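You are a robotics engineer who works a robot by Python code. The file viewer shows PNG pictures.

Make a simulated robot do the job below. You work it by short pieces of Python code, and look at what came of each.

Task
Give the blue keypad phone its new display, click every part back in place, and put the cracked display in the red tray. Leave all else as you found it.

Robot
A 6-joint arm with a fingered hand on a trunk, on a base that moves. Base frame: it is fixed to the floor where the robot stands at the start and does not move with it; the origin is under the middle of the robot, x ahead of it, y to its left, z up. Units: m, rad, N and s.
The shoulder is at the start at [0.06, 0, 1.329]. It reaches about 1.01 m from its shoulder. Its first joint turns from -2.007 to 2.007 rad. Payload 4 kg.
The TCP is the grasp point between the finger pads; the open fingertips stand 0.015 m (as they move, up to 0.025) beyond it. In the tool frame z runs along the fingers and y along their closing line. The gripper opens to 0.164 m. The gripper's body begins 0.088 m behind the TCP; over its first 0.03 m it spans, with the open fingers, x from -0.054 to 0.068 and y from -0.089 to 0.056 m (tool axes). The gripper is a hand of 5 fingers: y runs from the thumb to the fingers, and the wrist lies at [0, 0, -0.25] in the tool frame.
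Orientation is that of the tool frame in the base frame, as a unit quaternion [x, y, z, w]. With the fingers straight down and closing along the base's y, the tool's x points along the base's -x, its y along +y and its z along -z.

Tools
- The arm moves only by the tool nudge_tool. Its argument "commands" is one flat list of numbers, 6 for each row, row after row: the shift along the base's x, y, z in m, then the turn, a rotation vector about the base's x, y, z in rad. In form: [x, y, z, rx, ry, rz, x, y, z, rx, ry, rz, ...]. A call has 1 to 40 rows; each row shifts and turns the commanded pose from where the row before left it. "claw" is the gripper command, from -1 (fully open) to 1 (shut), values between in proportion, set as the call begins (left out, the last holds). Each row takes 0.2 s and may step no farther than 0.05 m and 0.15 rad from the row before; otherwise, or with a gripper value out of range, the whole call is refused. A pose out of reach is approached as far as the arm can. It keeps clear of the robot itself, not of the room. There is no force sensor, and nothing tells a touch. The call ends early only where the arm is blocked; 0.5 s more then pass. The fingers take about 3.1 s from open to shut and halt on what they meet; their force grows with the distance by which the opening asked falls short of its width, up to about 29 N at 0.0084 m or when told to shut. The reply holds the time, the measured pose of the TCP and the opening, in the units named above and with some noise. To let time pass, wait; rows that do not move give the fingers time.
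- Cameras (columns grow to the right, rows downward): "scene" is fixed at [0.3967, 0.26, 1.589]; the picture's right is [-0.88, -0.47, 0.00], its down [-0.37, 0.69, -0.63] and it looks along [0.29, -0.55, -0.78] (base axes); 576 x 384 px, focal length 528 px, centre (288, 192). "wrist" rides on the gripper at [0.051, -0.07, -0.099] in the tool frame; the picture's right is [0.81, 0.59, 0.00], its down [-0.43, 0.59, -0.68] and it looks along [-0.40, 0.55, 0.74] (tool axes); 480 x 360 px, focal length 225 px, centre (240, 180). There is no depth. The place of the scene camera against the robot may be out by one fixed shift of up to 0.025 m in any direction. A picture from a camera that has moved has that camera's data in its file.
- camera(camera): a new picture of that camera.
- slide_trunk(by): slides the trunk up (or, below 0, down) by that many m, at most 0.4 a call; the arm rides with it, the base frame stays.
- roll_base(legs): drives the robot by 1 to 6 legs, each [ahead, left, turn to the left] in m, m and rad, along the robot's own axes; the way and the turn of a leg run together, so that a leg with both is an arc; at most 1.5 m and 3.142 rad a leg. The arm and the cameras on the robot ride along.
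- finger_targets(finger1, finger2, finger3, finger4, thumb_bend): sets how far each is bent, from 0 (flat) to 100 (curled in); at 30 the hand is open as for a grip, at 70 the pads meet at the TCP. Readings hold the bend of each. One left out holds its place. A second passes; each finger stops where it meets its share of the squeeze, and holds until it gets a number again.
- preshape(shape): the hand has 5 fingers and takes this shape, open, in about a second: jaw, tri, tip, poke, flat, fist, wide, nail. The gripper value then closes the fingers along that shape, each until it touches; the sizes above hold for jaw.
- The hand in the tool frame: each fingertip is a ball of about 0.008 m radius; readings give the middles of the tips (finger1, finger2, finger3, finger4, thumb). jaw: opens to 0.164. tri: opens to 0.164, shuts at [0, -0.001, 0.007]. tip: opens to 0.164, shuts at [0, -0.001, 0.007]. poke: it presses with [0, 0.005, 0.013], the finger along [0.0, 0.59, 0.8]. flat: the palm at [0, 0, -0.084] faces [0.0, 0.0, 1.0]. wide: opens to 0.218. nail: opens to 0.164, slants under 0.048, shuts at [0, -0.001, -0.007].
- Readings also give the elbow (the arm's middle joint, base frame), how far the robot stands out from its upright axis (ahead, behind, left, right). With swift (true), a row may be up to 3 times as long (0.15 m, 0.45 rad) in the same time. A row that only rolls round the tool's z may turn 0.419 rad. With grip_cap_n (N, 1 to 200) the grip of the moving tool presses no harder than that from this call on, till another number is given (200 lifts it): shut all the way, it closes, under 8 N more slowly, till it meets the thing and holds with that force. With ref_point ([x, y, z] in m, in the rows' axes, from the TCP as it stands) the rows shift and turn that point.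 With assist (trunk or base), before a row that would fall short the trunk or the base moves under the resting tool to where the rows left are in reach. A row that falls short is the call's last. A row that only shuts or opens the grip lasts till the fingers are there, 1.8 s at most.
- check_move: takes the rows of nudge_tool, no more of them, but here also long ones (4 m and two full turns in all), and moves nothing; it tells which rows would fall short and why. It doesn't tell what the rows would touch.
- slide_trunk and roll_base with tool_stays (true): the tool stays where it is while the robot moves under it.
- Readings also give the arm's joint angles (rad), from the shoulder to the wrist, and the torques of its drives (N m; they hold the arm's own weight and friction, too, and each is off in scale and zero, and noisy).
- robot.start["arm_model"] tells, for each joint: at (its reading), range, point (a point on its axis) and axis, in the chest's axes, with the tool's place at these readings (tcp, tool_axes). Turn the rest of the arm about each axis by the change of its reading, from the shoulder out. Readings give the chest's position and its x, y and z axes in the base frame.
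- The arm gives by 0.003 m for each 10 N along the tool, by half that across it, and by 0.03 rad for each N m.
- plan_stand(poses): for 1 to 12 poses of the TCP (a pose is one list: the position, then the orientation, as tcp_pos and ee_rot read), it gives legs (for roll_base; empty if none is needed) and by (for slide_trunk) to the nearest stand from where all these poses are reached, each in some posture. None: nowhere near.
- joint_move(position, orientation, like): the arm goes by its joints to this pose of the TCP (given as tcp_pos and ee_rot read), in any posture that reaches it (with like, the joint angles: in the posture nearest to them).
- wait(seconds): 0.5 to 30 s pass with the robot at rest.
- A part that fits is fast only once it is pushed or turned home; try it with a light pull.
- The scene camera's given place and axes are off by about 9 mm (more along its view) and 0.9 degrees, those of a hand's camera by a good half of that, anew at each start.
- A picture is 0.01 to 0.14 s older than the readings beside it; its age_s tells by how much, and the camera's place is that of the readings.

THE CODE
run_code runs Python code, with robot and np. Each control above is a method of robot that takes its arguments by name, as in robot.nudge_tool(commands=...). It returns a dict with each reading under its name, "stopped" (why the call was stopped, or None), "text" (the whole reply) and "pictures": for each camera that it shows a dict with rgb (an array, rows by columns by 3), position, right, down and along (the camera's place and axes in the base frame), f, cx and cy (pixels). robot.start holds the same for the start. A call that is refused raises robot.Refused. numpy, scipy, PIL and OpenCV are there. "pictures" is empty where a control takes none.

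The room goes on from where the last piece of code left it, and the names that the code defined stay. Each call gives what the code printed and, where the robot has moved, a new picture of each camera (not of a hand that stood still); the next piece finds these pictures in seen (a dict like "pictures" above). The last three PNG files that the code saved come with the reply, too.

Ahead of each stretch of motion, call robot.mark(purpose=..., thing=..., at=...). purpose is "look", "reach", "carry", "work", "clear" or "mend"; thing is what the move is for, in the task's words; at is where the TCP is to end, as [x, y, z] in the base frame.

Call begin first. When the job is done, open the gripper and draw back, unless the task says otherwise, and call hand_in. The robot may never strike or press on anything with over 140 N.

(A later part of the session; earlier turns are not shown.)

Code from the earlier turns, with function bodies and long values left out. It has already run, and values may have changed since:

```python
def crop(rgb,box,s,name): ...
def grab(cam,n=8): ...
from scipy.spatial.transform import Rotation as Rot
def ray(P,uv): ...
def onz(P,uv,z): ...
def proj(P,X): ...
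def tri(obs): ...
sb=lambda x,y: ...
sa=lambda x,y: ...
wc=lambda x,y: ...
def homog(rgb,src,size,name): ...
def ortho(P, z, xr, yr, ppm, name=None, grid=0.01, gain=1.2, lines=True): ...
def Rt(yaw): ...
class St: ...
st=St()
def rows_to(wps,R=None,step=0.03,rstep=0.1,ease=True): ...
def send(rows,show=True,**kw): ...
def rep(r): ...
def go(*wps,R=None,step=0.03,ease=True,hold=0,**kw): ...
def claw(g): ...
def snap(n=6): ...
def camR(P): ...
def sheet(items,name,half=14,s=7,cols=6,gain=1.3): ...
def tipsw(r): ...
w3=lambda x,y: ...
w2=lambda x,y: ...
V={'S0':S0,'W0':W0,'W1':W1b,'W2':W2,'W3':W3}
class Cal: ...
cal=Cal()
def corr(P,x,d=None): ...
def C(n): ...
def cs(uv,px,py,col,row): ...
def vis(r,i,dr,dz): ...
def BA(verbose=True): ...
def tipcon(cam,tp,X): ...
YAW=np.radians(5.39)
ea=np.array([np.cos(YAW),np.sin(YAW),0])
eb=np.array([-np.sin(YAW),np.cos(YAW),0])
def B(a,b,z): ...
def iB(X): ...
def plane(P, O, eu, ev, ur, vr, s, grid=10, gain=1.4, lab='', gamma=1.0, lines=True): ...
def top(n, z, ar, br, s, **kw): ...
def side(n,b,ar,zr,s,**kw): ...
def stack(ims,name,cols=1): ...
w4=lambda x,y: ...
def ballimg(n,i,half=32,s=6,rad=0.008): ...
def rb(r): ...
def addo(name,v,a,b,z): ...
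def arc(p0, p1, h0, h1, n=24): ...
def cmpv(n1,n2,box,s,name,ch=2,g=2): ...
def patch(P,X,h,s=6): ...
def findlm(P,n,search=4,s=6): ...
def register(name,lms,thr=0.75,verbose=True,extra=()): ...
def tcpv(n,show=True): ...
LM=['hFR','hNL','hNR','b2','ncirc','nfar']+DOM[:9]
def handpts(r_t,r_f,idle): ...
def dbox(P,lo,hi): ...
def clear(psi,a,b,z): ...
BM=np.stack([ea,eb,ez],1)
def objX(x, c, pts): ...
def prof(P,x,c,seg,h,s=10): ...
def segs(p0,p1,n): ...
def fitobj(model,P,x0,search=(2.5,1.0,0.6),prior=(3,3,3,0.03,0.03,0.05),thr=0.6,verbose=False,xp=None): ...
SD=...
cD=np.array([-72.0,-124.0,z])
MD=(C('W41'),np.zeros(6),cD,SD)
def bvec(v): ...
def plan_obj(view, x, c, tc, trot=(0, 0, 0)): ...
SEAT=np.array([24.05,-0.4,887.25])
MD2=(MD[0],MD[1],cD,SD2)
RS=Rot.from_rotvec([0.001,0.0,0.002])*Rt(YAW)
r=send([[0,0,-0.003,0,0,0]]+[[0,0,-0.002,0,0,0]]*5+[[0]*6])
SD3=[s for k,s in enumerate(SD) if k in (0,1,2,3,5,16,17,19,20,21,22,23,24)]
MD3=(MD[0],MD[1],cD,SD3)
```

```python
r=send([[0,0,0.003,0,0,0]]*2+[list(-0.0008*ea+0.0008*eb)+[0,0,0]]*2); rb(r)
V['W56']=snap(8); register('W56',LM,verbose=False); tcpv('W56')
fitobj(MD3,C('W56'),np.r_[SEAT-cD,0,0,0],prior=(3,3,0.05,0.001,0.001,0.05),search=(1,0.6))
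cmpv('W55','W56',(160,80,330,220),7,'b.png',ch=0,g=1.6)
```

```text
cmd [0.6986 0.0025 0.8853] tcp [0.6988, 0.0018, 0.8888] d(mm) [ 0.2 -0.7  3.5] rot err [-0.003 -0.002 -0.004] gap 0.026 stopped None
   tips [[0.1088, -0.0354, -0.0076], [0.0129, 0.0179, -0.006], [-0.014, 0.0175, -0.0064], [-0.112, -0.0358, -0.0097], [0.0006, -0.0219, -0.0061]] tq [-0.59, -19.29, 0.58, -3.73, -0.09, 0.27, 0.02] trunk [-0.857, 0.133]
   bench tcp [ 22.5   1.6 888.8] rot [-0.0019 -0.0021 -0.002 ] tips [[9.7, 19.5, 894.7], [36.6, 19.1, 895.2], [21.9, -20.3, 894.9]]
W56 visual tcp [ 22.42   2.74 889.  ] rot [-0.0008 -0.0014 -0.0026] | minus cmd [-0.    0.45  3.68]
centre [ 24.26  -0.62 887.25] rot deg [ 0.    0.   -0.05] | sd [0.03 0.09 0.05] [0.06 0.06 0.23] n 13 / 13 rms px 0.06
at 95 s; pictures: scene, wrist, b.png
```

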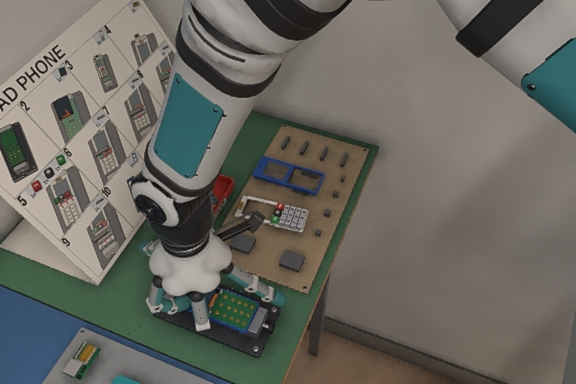

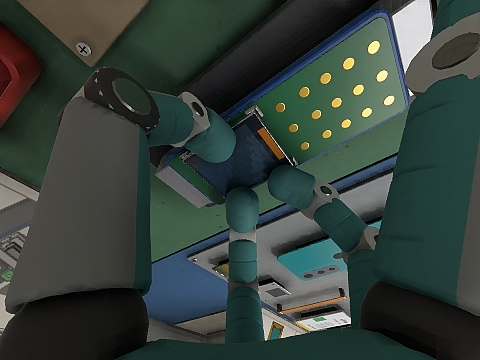

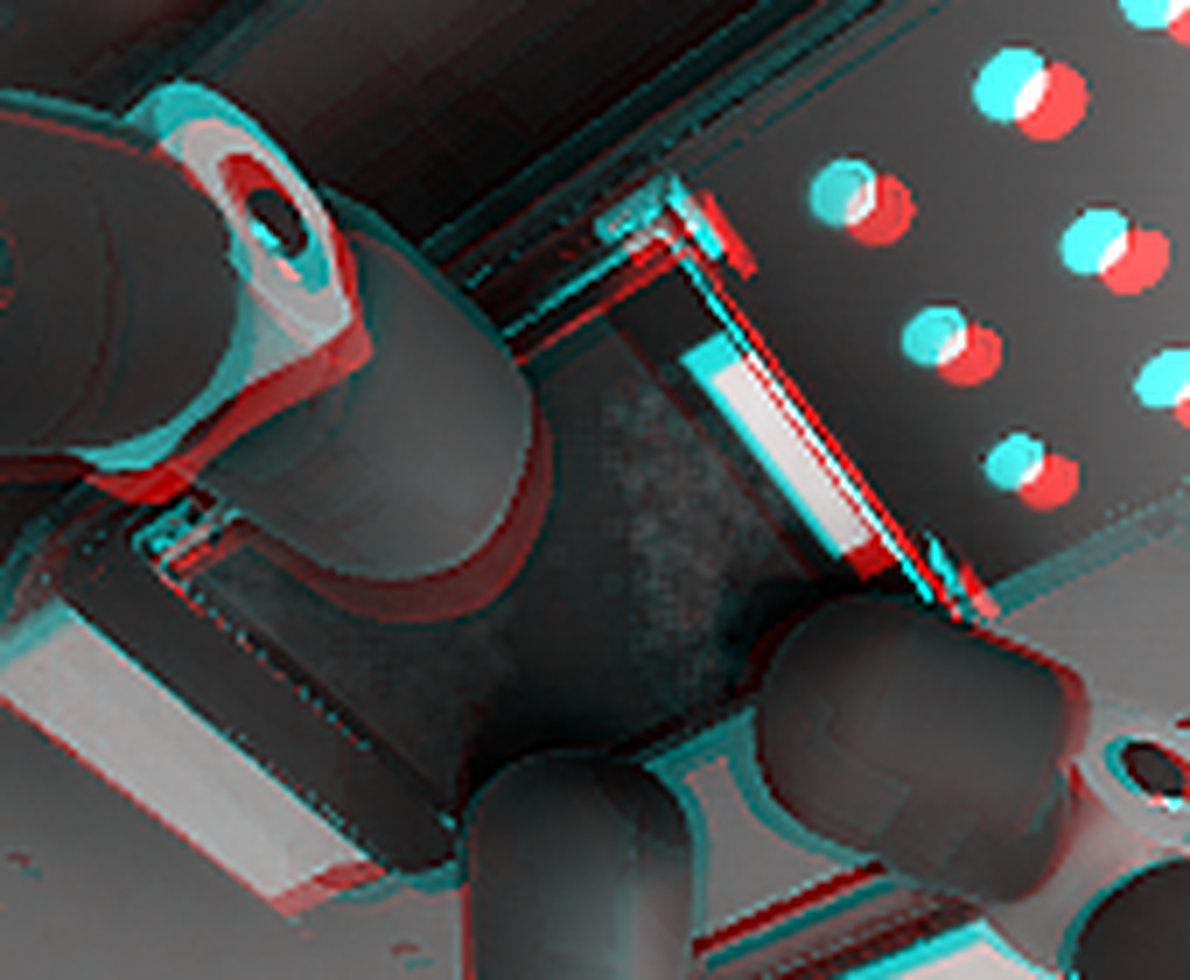

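```python
stack([top('W13',893.5,(-65,65),(-28,28),9,gain=1.1,grid=5,lines=False),top('W22',893.5,(-65,65),(-28,28),9,gain=1.3,grid=5,lines=False)],'a.png')
stack([top('W13',888.4,(-10,65),(-28,28),9,gain=1.1,grid=5,lines=False),top('W22',888.4,(-10,65),(-28,28),9,gain=1.3,grid=5,lines=False)],'b.png',cols=2)
```

```text
at 95 s; pictures: a.png, b.png
```

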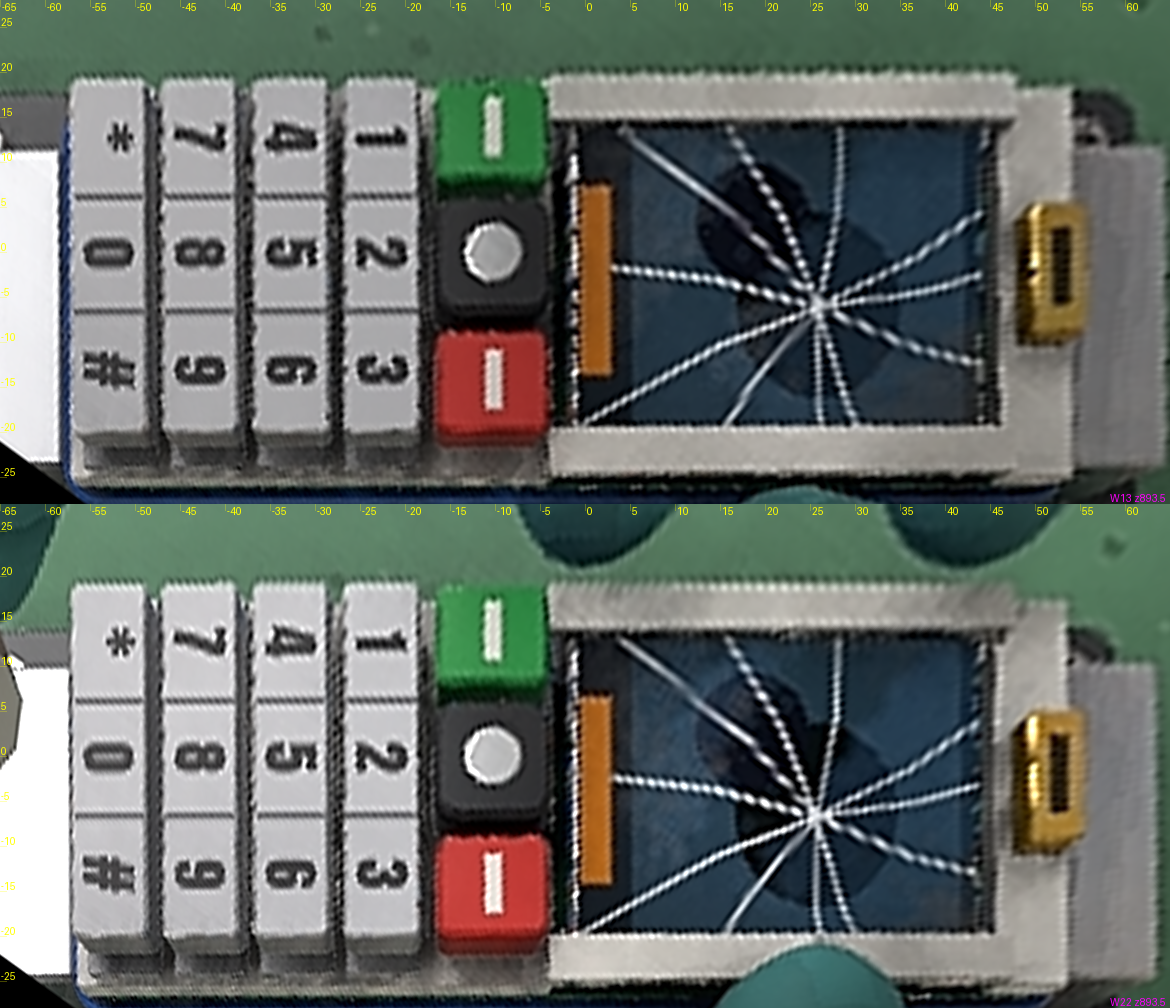

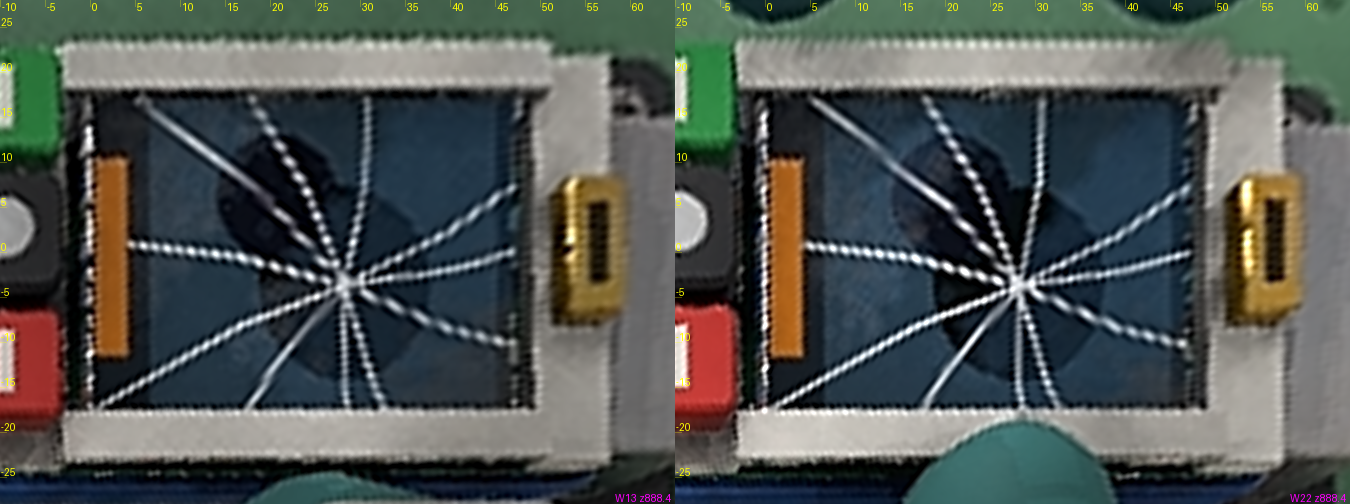

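```python
zk=893.4; zr=888.4; zE=890.3
SF=[]
for a0 in (-52.8,-42.9,-32.8,-22.8):
    SF+=segs((a0-3,6.1,zk),(a0+3,6.1,zk),1)+segs((a0-3,-6.7,zk),(a0+3,-6.7,zk),1)
    SF+=segs((a0+4,-17,zk),(a0+4,17,zk),2)
SF+=segs((-10.3,10.5,zk),(-10.3,16.5,zk),1)+segs((-10.3,-17,zk),(-10.3,-11.5,zk),1)
SF+=segs((-2,-18,zr),(14,-18,zr),2)+segs((42,-18,zr),(48,-18,zr),1)+segs((-2,-23.4,zr),(12,-23.4,zr),1)+segs((20,23,zr),(33,23,zr),1)+segs((-1,17.9,zr),(47,17.9,zr),3)
SF+=segs((55.3,-3.5,zE),(55.3,3.5,zE),1)+segs((57.6,-21,zr-1),(57.6,-10,zr-1),1)+segs((53,-8.6,zE-1),(56,-8.6,zE-1),1)+segs((53,7.2,zE),(56,7.2,zE),1)
cF=np.array([0,0,zr]); register('W21',['hFR','ncirc','nfar','crack','red','blk','grn'],verbose=False); MF=(C('W21'),np.zeros(6),cF,SF)
for n in ('W13','W22','W24','W26'): print(n,end=' '); fitobj(MF,C(n),np.zeros(6),search=(1,0.6))
x27=fitobj(MF,C('W27'),[0,0,6,0,0,0],search=(1.5,0.6)); tcpv('W27')
x0=np.array([-7.2,-193.6,-20.2,0,0,np.radians(6.2)])
for n in ('W29','W30','W31'): print(n,end=' '); xx=fitobj(MF,C(n),x0,search=(2,1,0.6)); tcpv(n)
x31=xx
robot.mark(purpose='reach',thing='white frame with the keys',at=B(16.5,-187.5,868).tolist())
tgt=V['W31']['cmd'][0]
r=send([[0,0,0.005,0,0,0],[0,0,0.006,0,0,0]],show=False)
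r=go(*arc(st.p,tgt,0.03,0.04),R=V['W31']['cmd'][1],step=0.028,claw=claw(0.058),grip_cap_n=14); rb(r); print(r['bend'])
V['W57']=snap(8); cal.d['W57']=np.zeros(6); tcpv('W57')
x57=fitobj(MF,C('W57'),x31,search=(2.5,1,0.6))
crop(np.clip(V['W57']['rgb']*1.3,0,255),(130,0,420,260),4,'a.png')
```

```text
W13 centre [  0.02  -0.1  888.51] rot deg [-0.15  0.01  0.06] | sd [0.02 0.06 0.1 ] [0.21 0.13 0.08] n 30 / 30 rms px 0.13
W22 centre [ -0.    -0.02 888.37] rot deg [-0.04 -0.11 -0.03] | sd [0.02 0.05 0.08] [0.17 0.1  0.07] n 30 / 30 rms px 0.07
W24 centre [  0.02   0.04 888.32] rot deg [ 0.07 -0.04 -0.02] | sd [0.02 0.05 0.07] [0.18 0.1  0.07] n 29 / 30 rms px 0.05
W26 centre [ -0.17  -0.07 888.58] rot deg [ 0.13 -0.07  0.  ] | sd [0.02 0.05 0.07] [0.2  0.09 0.07] n 30 / 30 rms px 0.13
centre [  0.15   0.13 894.67] rot deg [ 0.68 -0.58 -0.31] | sd [0.03 0.06 0.08] [0.17 0.11 0.08] n 30 / 30 rms px 0.14
W27 visual tcp [ 24.1    3.28 894.52] rot [0.001  0.0029 0.0028] | minus cmd [-1.29  1.12  1.66]
W29 centre [  -7.56 -193.03  868.37] rot deg [-0.51 -0.34  5.53] | sd [0.03 0.07 0.09] [0.2  0.11 0.08] n 28 / 30 rms px 0.2
W29 visual tcp [  15.93 -187.77  867.83] rot [ 0.0007 -0.0013  0.1046] | minus cmd [-2.17  0.43  2.03]
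W30 centre [  -8.08 -193.84  867.45] rot deg [ 0.24 -0.12  6.06] | sd [0.03 0.07 0.1 ] [0.2  0.12 0.08] n 29 / 30 rms px 0.19
W30 visual tcp [  15.56 -187.91  866.9 ] rot [-0.      0.0031  0.1025] | minus cmd [-2.54  0.29 -0.5 ]
W31 centre [  -7.89 -194.24  867.95] rot deg [ 0.12 -0.34  6.08] | sd [0.03 0.08 0.13] [0.24 0.14 0.09] n 30 / 30 rms px 0.17
W31 visual tcp [  15.48 -187.74  880.26] rot [ 0.0002 -0.0004  0.103 ] | minus cmd [-2.62  0.46  0.86]
cmd [ 0.7122 -0.1876  0.8794] tcp [0.7117, -0.1862, 0.8795] d(mm) [-0.5  1.4  0.1] rot err [ 0.002  0.004 -0.002] gap 0.0576 stopped None
   tips [[0.1088, -0.0354, -0.0076], [0.0215, 0.0288, -0.0011], [-0.0224, 0.0297, -0.0019], [-0.112, -0.0358, -0.0097], [-0.0006, -0.0371, -0.0017]] tq [0.29, -25.9, 0.75, -5.93, -0.01, 0.04, 0.15] trunk [-0.857, 0.133]
   bench tcp [  17.7 -186.8  879.5] rot [0.0017 0.0061 0.1063] tips [[-6.7, -160.4, 880.8], [36.9, -154.9, 881.3], [22.3, -223.6, 881.1]]
[5.0, 58.0, 58.0, 0.0, 49.0]
W57 visual tcp [  16.67 -187.39  880.35] rot [0.0006 0.0057 0.1073] | minus cmd [-1.43  0.81  0.95]
centre [  -7.43 -193.99  868.13] rot deg [ 0.03 -0.29  6.17] | sd [0.03 0.07 0.12] [0.23 0.13 0.08] n 30 / 30 rms px 0.17
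at 100 s; pictures: scene, wrist, a.png
```

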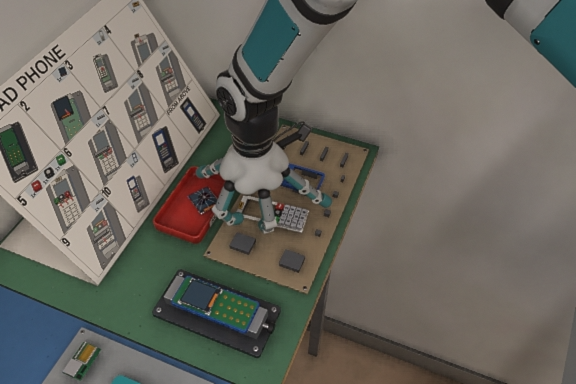

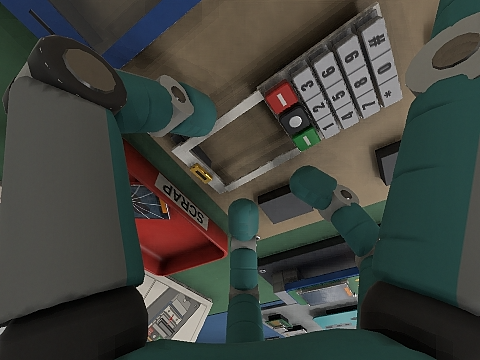

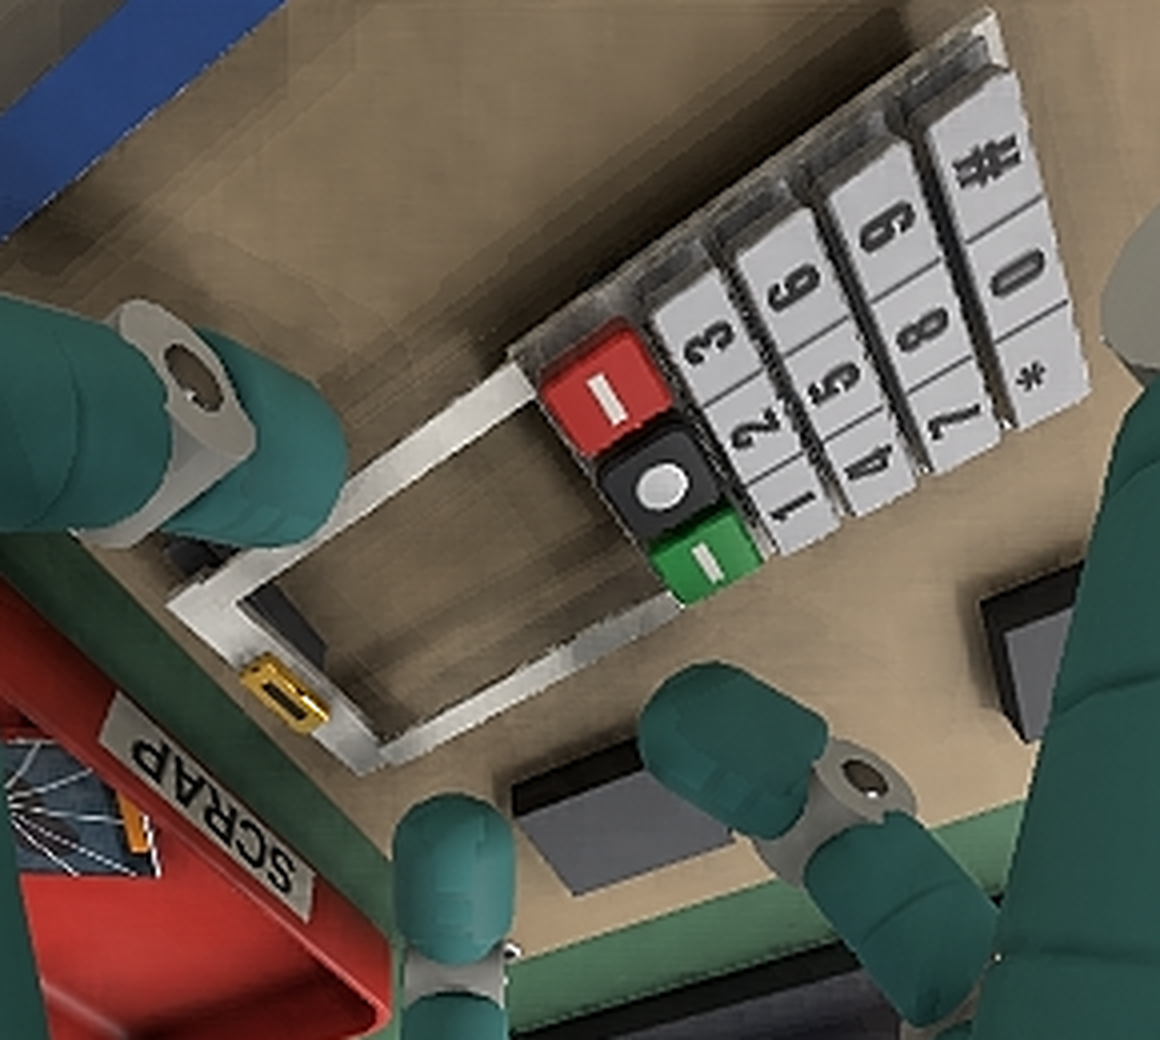

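```python
r=go(st.p-0.0005*ea-0.0005*eb-[0,0,0.0120],step=0.005); rb(r)
V['W58']=snap(8); cal.d['W58']=np.zeros(6); p,R=tcpv('W58')
x58=fitobj(MF,C('W58'),x57,search=(2,1,0.6))
def relgrip(view,x,c):
    p,R=tcpv(view,False); print('TCP in the part frame',np.round(Rot.from_rotvec(x[3:]).inv().apply(iB(p)-c-x[:3]),2),'rel rot deg',np.round(np.degrees((Rot.from_rotvec(bvec(x[3:]))*(R*Rt(YAW).inv()).inv()).as_rotvec()),2))
relgrip('W27',x27,cF); relgrip('W58',x58,cF)
```

```text
cmd [ 0.7117 -0.1881  0.8674] tcp [0.7102, -0.1865, 0.8667] d(mm) [-1.5  1.6 -0.7] rot err [ 0.002  0.004 -0.002] gap 0.0576 stopped None
   tips [[0.1088, -0.0354, -0.0076], [0.0215, 0.0288, -0.0011], [-0.0224, 0.0297, -0.0019], [-0.112, -0.0358, -0.0097], [-0.0006, -0.0371, -0.0017]] tq [-0.37, -25.84, 0.31, -6.11, -0.15, -0.14, 0.13] trunk [-0.857, 0.133]
   bench tcp [  16.2 -186.9  866.7] rot [0.0017 0.0061 0.1063] tips [[-8.2, -160.6, 868.0], [35.3, -155.0, 868.5], [20.8, -223.8, 868.3]]
W58 visual tcp [  16.52 -187.82  866.89] rot [0.0014 0.0062 0.1067] | minus cmd [-1.08  0.88 -0.51]
centre [  -6.62 -193.86  867.69] rot deg [ 0.24 -0.2   6.15] | sd [0.03 0.07 0.1 ] [0.18 0.12 0.08] n 30 / 30 rms px 0.17
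TCP in the part frame [23.93  3.28 -0.42] rel rot deg [ 0.68 -0.68 -0.47]
TCP in the part frame [23.65  3.52 -0.91] rel rot deg [ 0.21 -0.52  0.04]
at 101 s; pictures: scene, wrist
```

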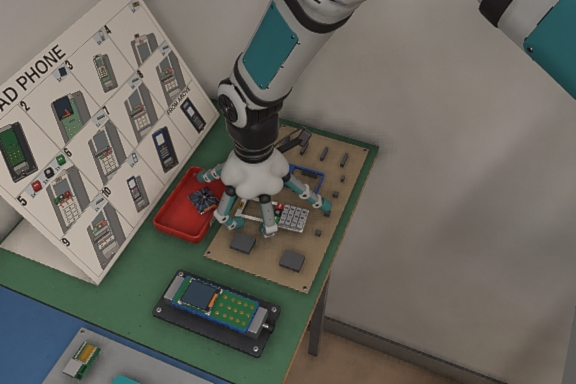

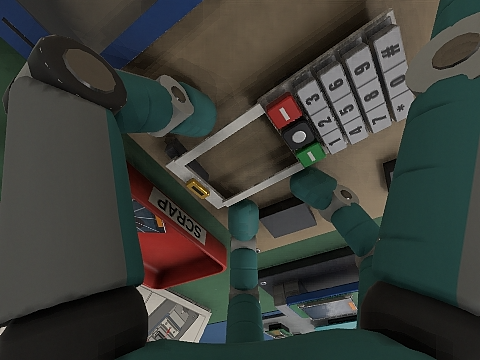

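```python
r=send([[0,0,0.001,0,0,0],[0]*6],claw=claw(0.0515),grip_cap_n=8,show=False)
r=send(np.zeros((1,6)),claw=claw(0.036),grip_cap_n=14); rb(r); print(r['bend'])
V['W59']=snap(8); cal.d['W59']=np.zeros(6); p,R=tcpv('W59')
x59=fitobj(MF,C('W59'),x58,search=(2,1,0.6)); relgrip('W59',x59,cF)
cmpv('W28','W59',(130,0,420,260),4,'a.png',ch=1,g=1.6)
```

```text
cmd [ 0.7117 -0.1881  0.8684] tcp [0.7109, -0.1877, 0.8688] d(mm) [-0.8  0.4  0.4] rot err [ 0.002  0.004 -0.   ] gap 0.047 stopped None
   tips [[0.1081, -0.0347, -0.0055], [0.0189, 0.025, -0.0067], [-0.018, 0.0247, -0.0067], [-0.1105, -0.0344, -0.0077], [0.0003, -0.031, -0.0072]] tq [0.42, -25.53, -0.13, -5.84, -0.25, 0.05, 0.09] trunk [-0.857, 0.133]
   bench tcp [  16.8 -188.2  868.8] rot [0.0017 0.0061 0.1082] tips [[-4.7, -165.4, 875.7], [32.1, -161.7, 875.5], [19.9, -219.1, 875.9]]
[9.0, 63.0, 63.0, 4.0, 52.0]
W59 visual tcp [  15.45 -188.1   867.17] rot [0.0019 0.005  0.1087] | minus cmd [-2.15  0.6  -1.23]
centre [  -7.86 -193.73  866.78] rot deg [ 0.36 -0.24  6.38] | sd [0.03 0.07 0.1 ] [0.22 0.12 0.08] n 28 / 30 rms px 0.18
TCP in the part frame [23.8   3.01  0.26] rel rot deg [ 0.29 -0.48  0.15]
at 102 s; pictures: scene, wrist, a.png
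```

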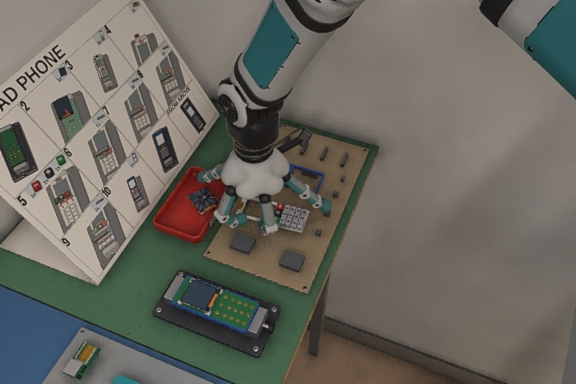

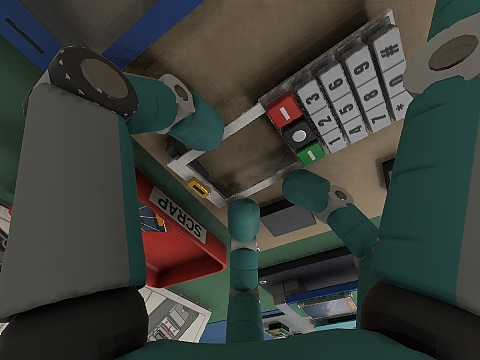

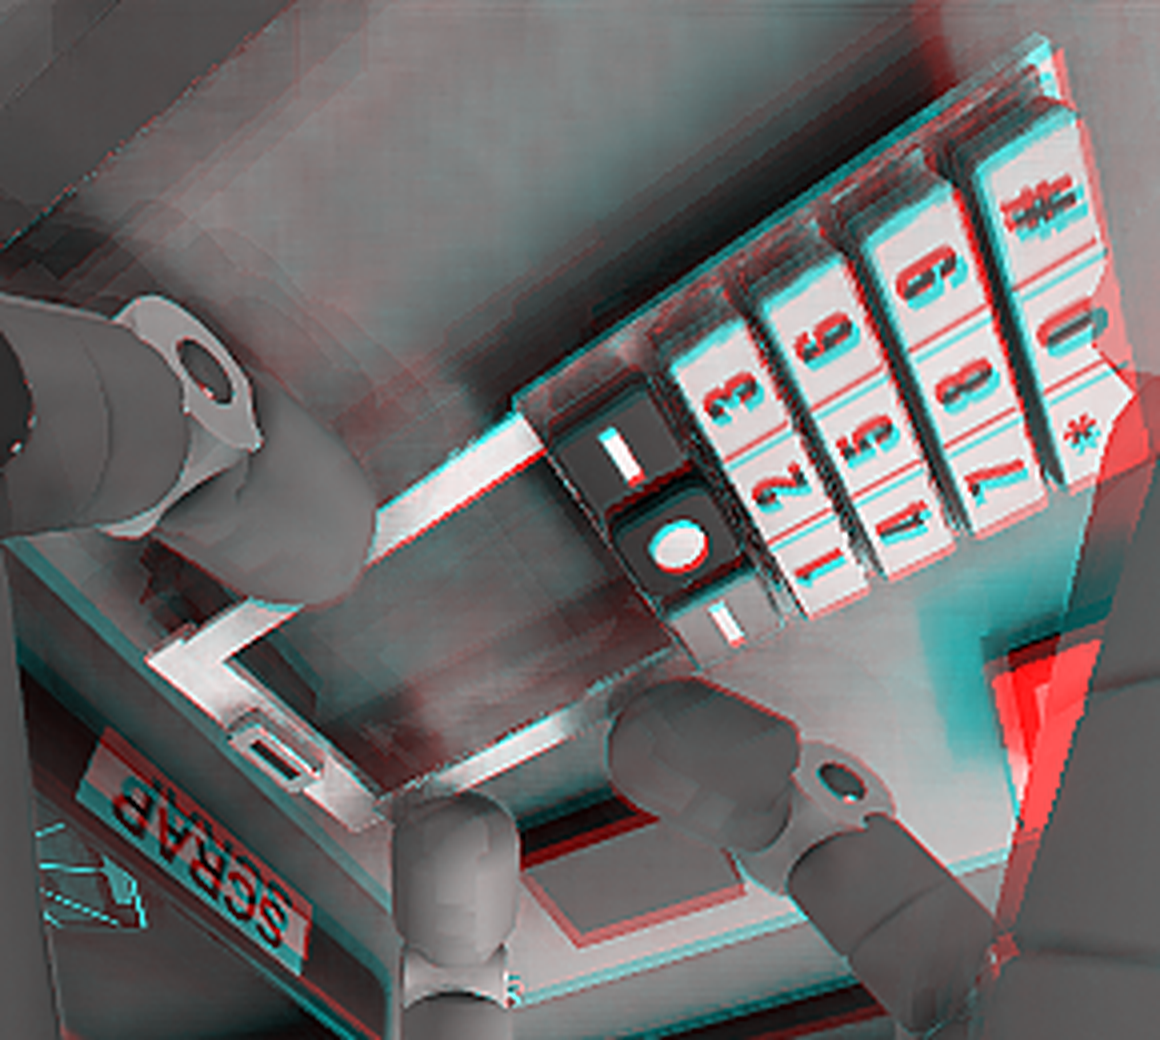

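```python
robot.mark(purpose='carry',thing='white frame with the keys into the phone',at=B(23.8,3,888.6).tolist())
r=go(st.p+[0,0,0.007],step=0.003,ease=False); rb(r); print(r['bend'])
V['W60']=snap(8); cal.d['W60']=np.zeros(6); p,R=tcpv('W60')
x60=fitobj(MF,C('W60'),x59+[0,0,7,0,0,0],search=(2.5,1,0.6)); relgrip('W60',x60,cF)
cmpv('W59','W60',(130,0,420,260),4,'a.png',ch=1,g=1.6)
```

```text
cmd [ 0.7117 -0.1881  0.8754] tcp [0.71, -0.1869, 0.8752] d(mm) [-1.7  1.2 -0.2] rot err [ 0.002  0.004 -0.   ] gap 0.0479 stopped None
   tips [[0.106, -0.0347, -0.0055], [0.0183, 0.0255, -0.0082], [-0.0179, 0.025, -0.008], [-0.1048, -0.0343, -0.0035], [-0.0003, -0.0311, -0.0084]] tq [0.59, -25.76, 1.0, -5.77, -0.16, 0.09, 0.07] trunk [-0.857, 0.133]
   bench tcp [  16.  -187.3  875.2] rot [0.0017 0.0061 0.1082] tips [[-4.9, -164.0, 883.6], [31.1, -160.6, 883.2], [19.7, -218.2, 883.5]]
[11.0, 64.0, 64.0, 14.0, 52.0]
W60 visual tcp [  16.15 -188.01  875.72] rot [0.001  0.0072 0.1075] | minus cmd [-1.45  0.69  0.32]
centre [  -7.15 -193.45  875.59] rot deg [ 1.62 -0.63  6.29] | sd [0.05 0.09 0.14] [0.23 0.19 0.13] n 28 / 30 rms px 0.36
TCP in the part frame [23.76  2.85 -0.25] rel rot deg [ 1.66 -0.8   0.13]
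at 103 s; pictures: scene, wrist, a.png
```

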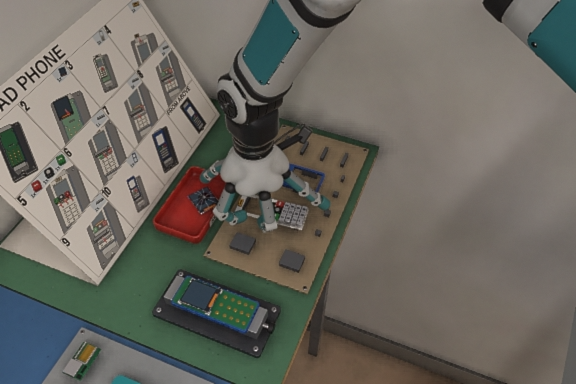

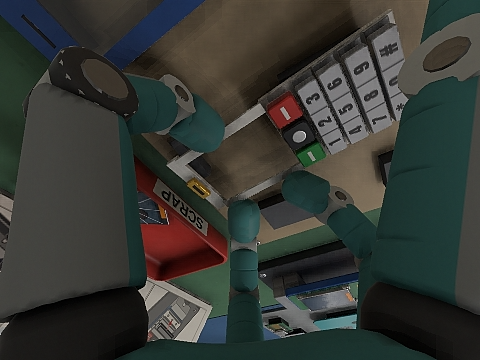

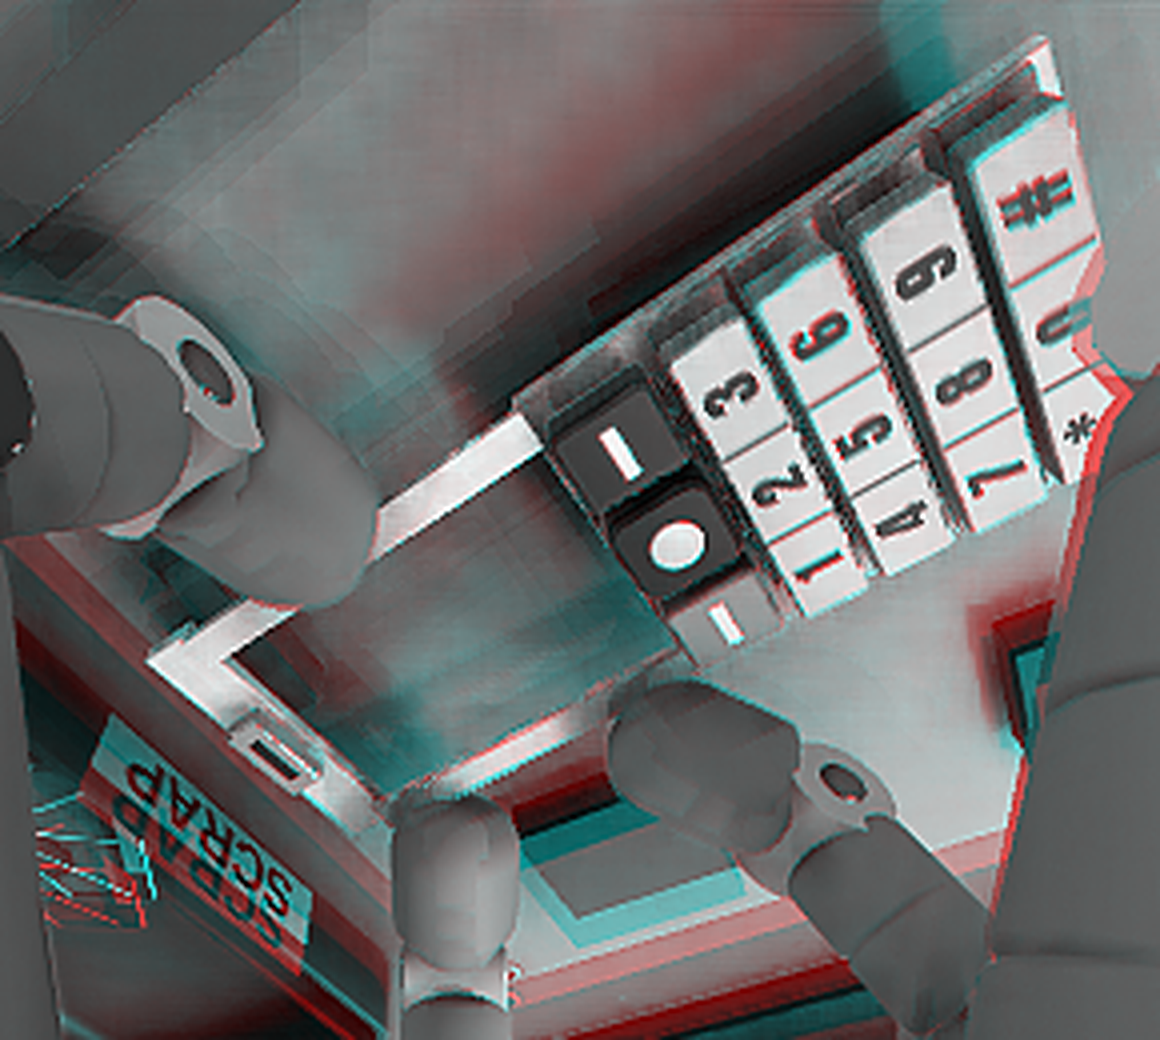

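```python
def objview(P,x,c,z,ar,br,s,**kw):
    O=objX(x,c,[[0,0,z]])[0]; Rm=Rot.from_rotvec(x[3:]); 
    return plane(P,O,BM@Rm.apply([1,0,0]),BM@Rm.apply([0,1,0]),ar,(br[1],br[0]),s,**kw)
# frame-only edges: rails, end block, the keypad plate's side
SF2=SF[18:27]+segs((-55,-24.6,zr),(-6,-24.6,zr),4)+[SF[27]]
MF2=(MF[0],MF[1],cF,SF+segs((-55,-24.6,zr),(-6,-24.6,zr),0))
stack([objview(C(n),x,cF,893.4,(-65,62),(-29,24),9,gain=1.4,grid=5,lines=False,lab=n) for n,x in (('W21',np.zeros(6)),('W58',x58),('W60',x60))],'a.png')
_=fitobj(MF,C('W60'),x60,search=(1,0.6),verbose=True)
_=fitobj(MF,C('W58'),x58,search=(1,0.6),verbose=True)
```

```text
centre [  -7.15 -193.44  875.59] rot deg [ 1.64 -0.63  6.28] | sd [0.05 0.09 0.14] [0.23 0.19 0.13] n 28 / 30 rms px 0.36
[(0, -0.18), (1, -0.45), (2, -0.15), (3, 0.15), (4, 0.6), (5, 0.49), (6, 0.2), (7, 0.35), (8, -0.34), (9, -0.54), (10, -0.75), (11, -0.47), (12, 0.19), (13, 0.11), (14, 0.39), (15, -0.19), (16, -0.6), (17, 0.16), (18, 0.01), (19, 0.01), (20, -0.49), (21, 0.5), (22, -0.06), (24, 0.14), (25, -0.06), (26, 0.42), (27, -0.16), (28, 0.03)]
centre [  -6.62 -193.86  867.69] rot deg [ 0.24 -0.2   6.15] | sd [0.03 0.07 0.1 ] [0.18 0.12 0.08] n 30 / 30 rms px 0.17
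[(0, 0.13), (1, 0.18), (2, -0.17), (3, 0.05), (4, -0.01), (5, 0.02), (6, 0.07), (7, 0.1), (8, -0.11), (9, -0.07), (10, -0.13), (11, -0.05), (12, -0.23), (13, -0.2), (14, 0.3), (15, 0.2), (16, -0.14), (17, -0.06), (18, -0.03), (19, -0.02), (20, -0.02), (21, 0.55), (22, -0.01), (23, 0.05), (24, 0.04), (25, 0.06), (26, 0.11), (27, -0.24), (28, 0.05), (29, -0.29)]
at 103 s; pictures: a.png
```

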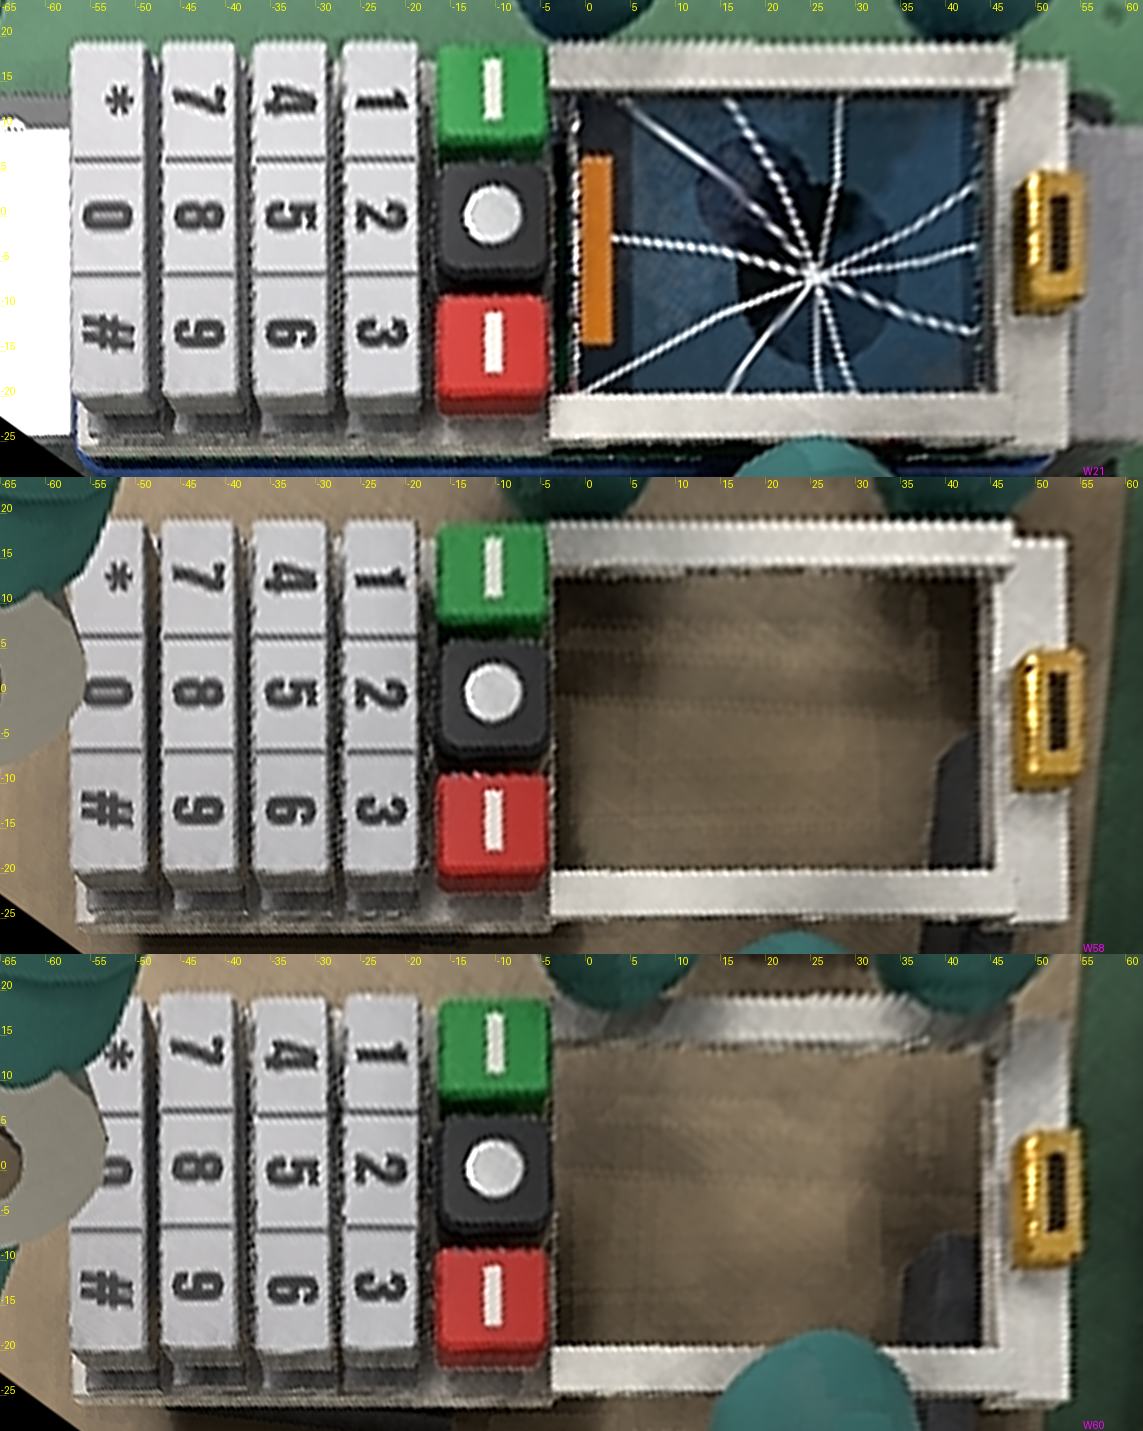

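```python
x60b=x60.copy(); x60b[3]=np.radians(1.3)
pc,Rc=plan_obj('W60',x60b,cF,cF+[0,0,7.5],(0,0,0))
r=go(*arc(st.p,pc-0.0005*eb,0.04,0.035),R=Rc,step=0.018); rb(r); print(r['bend'])
V['W61']=snap(8)
for n in ('hFR','ncirc','nfar','b2'): pass
register('W61',['hFR','hNL','hNR','b2','ncirc','nfar']); tcpv('W61')
x61=fitobj(MF,C('W61'),[0,0,7.5,0,0,0],search=(2.5,1,0.6),verbose=True); relgrip('W61',x61,cF)
crop(np.clip(V['W61']['rgb']*1.5,0,255),(130,0,420,260),4,'a.png')
stack([top(n,883.8,(-70,70),(-36,30),8,gain=1.6,grid=5,lines=False) for n in ('W27','W61')],'b.png')
```

```text
cmd [0.7014 0.0021 0.8954] tcp [0.6999, 0.0029, 0.8965] d(mm) [-1.5  0.8  1.1] rot err [ 0.002  0.003 -0.003] gap 0.0472 stopped None
   tips [[0.1038, -0.0344, -0.003], [0.0173, 0.0251, -0.0071], [-0.0181, 0.0255, -0.0068], [-0.1046, -0.0338, -0.0033], [-0.0002, -0.0299, -0.0074]] tq [0.36, -24.63, 0.72, -5.78, -0.02, -0.06, 0.07] trunk [-0.857, 0.133]
   bench tcp [ 23.7   2.6 896.5] rot [-0.0207  0.015  -0.004 ] tips [[6.7, 27.9, 903.4], [42.1, 28.1, 902.5], [24.0, -27.2, 904.5]]
[13.0, 63.0, 63.0, 14.0, 52.0]
W61 d [-0.1  0.   0.5  0.4  0.4 -0.2] [('hFR', 0.96, [0.0, 0.0]), ('ncirc', 0.96, [0.1, 0.1]), ('nfar', 0.94, [-0.1, -0.1])]
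W61 visual tcp [ 23.08   2.39 896.43] rot [-0.0192  0.0146 -0.0042] | minus cmd [-2.13  0.73  1.07]
centre [ -0.79  -0.29 896.65] rot deg [-0.24  0.56  0.02] | sd [0.04 0.07 0.11] [0.2  0.13 0.1 ] n 29 / 30 rms px 0.36
[(0, -0.43), (1, -0.76), (2, 0.08), (3, -0.02), (4, 0.38), (5, 0.3), (6, 0.16), (7, 0.32), (8, -0.5), (9, -0.67), (10, -0.89), (11, -0.53), (12, 0.07), (13, 0.02), (14, 0.23), (15, -0.3), (16, -0.61), (17, 0.06), (18, 0.17), (19, 0.09), (20, -0.13), (21, 0.33), (22, 0.09), (23, 0.12), (24, -0.01), (25, -0.1), (26, 0.4), (27, -0.1), (28, -0.1)]
TCP in the part frame [23.86  2.67  0.02] rel rot deg [ 0.81 -0.3   0.25]
at 108 s; pictures: scene, wrist, a.png, b.png
```

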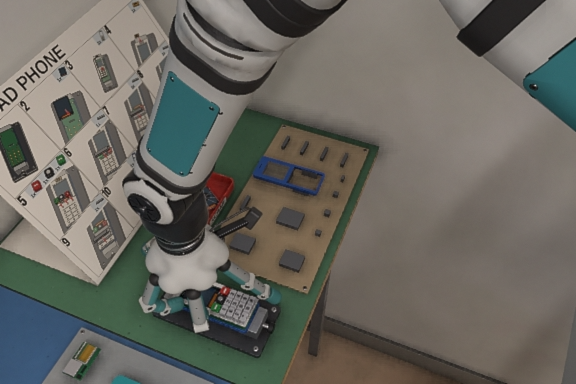

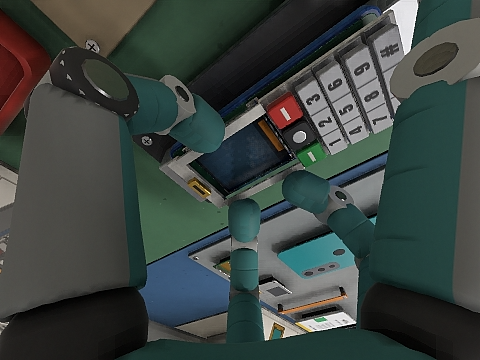

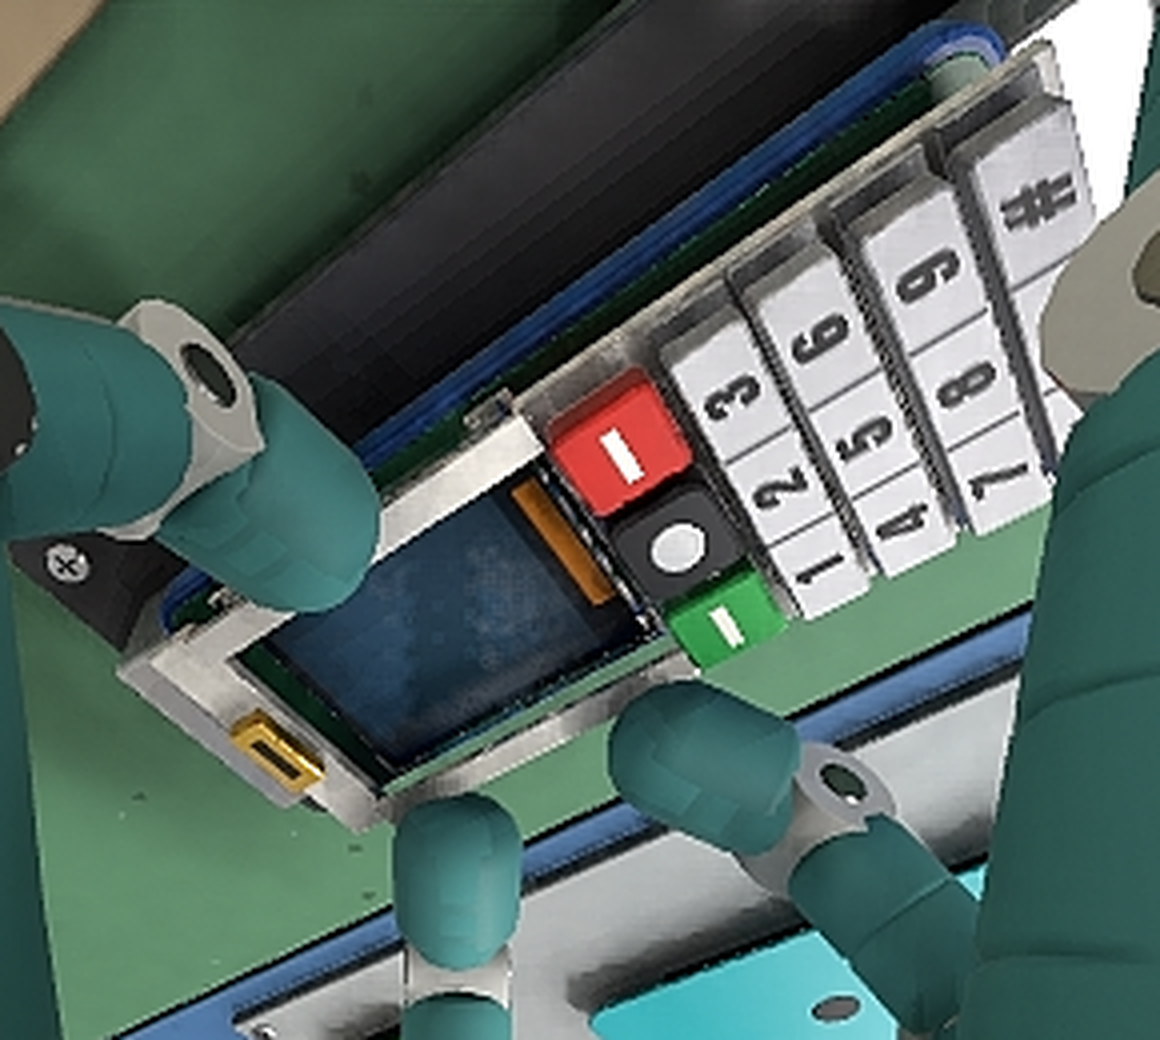

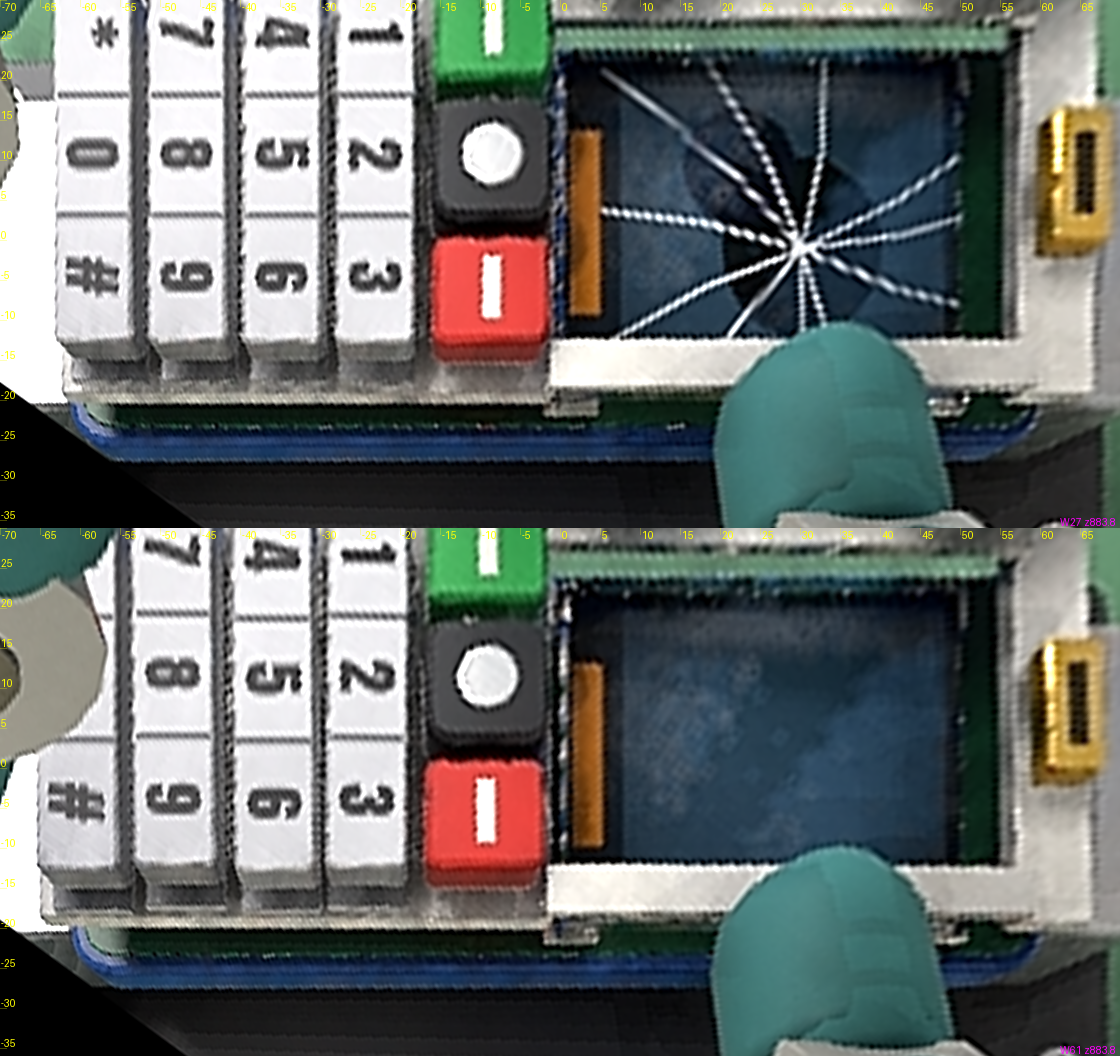

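```python
print(st.p, iB(st.p), x61, cF)
p,Rr=plan_obj('W61',x61,cF,cF+np.array([0,0,3.]))
print(iB(p), (Rr*st.R.inv()).as_rotvec(degrees=True))
```

```text
[0.7014 0.0021 0.8954] [ 25.2062   1.6595 895.3536] [-0.7864 -0.2896  8.253  -0.0042  0.0098  0.0003] [  0.    0.  888.4]
[ 25.9943   1.9432 890.3466] [ 0.2945 -0.538  -0.0153]
at 108 s; pictures: none, as the robot has not moved
```

```python
robot.mark(purpose='carry',thing='white frame of the phone',at=[float(v) for v in B(26,2,887.3)])
r=go(p,R=Rr,step=0.003,hold=1); rb(r)
V['W62']=snap(6); register('W62',['hFR','hNL','hNR','b2','ncirc','nfar']); tcpv('W62')
x62=fitobj(MF,C('W62'),[0,0,3,0,0,0]); relgrip('W62',x62,cF)
print(r['joint_torques'] if 'joint_torques' in r else r.keys())
crop(V['W62']['rgb'],(60,20,420,340),3,'a.png')
```

```text
cmd [0.7022 0.0025 0.8903] tcp [0.6992, 0.0041, 0.89] d(mm) [-3.   1.6 -0.3] rot err [ 0.004 -0.001 -0.001] gap 0.0472 stopped None
   tips [[0.1038, -0.0344, -0.003], [0.0173, 0.0251, -0.0071], [-0.0181, 0.0255, -0.0068], [-0.1046, -0.0338, -0.0033], [-0.0002, -0.0299, -0.0074]] tq [0.14, -23.85, 0.5, -5.26, 0.0, -0.07, 0.03] trunk [-0.857, 0.133]
   bench tcp [ 23.2   3.8 890. ] rot [-0.0141  0.0013 -0.002 ] tips [[5.9, 29.1, 896.8], [41.3, 29.4, 896.4], [23.3, -26.0, 897.8]]
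W62 d [ 0.3  0.3 -0.2 -0.1  0.5 -0.8] [('hFR', 0.98, [0.1, 0.1]), ('ncirc', 0.96, [0.1, 0.1]), ('nfar', 0.95, [-0.2, -0.2])]
W62 visual tcp [ 23.86   3.13 890.75] rot [-0.0117  0.0014 -0.0032] | minus cmd [-2.14  1.19  0.4 ]
centre [ -0.33   0.49 890.5 ] rot deg [0.16 0.15 0.18] | sd [0.05 0.1  0.14] [0.23 0.17 0.12] n 29 / 30 rms px 0.24
TCP in the part frame [24.2   2.57  0.31] rel rot deg [0.82 0.08 0.36]
dict_keys(['stopped', 'text', 'clock', 'tcp_pos', 'ee_rot', 'finger_gap', 'shape', 'bend', 'fingertips', 'joint angles', 'joint torques', 'elbow', "joints allow a turn about the tool's z of", 'trunk travel left (down, up)', 'robot x, y, heading', 'stands out', 'chest position', 'chest axes', 'pictures'])
at 109 s; pictures: scene, wrist, a.png
```

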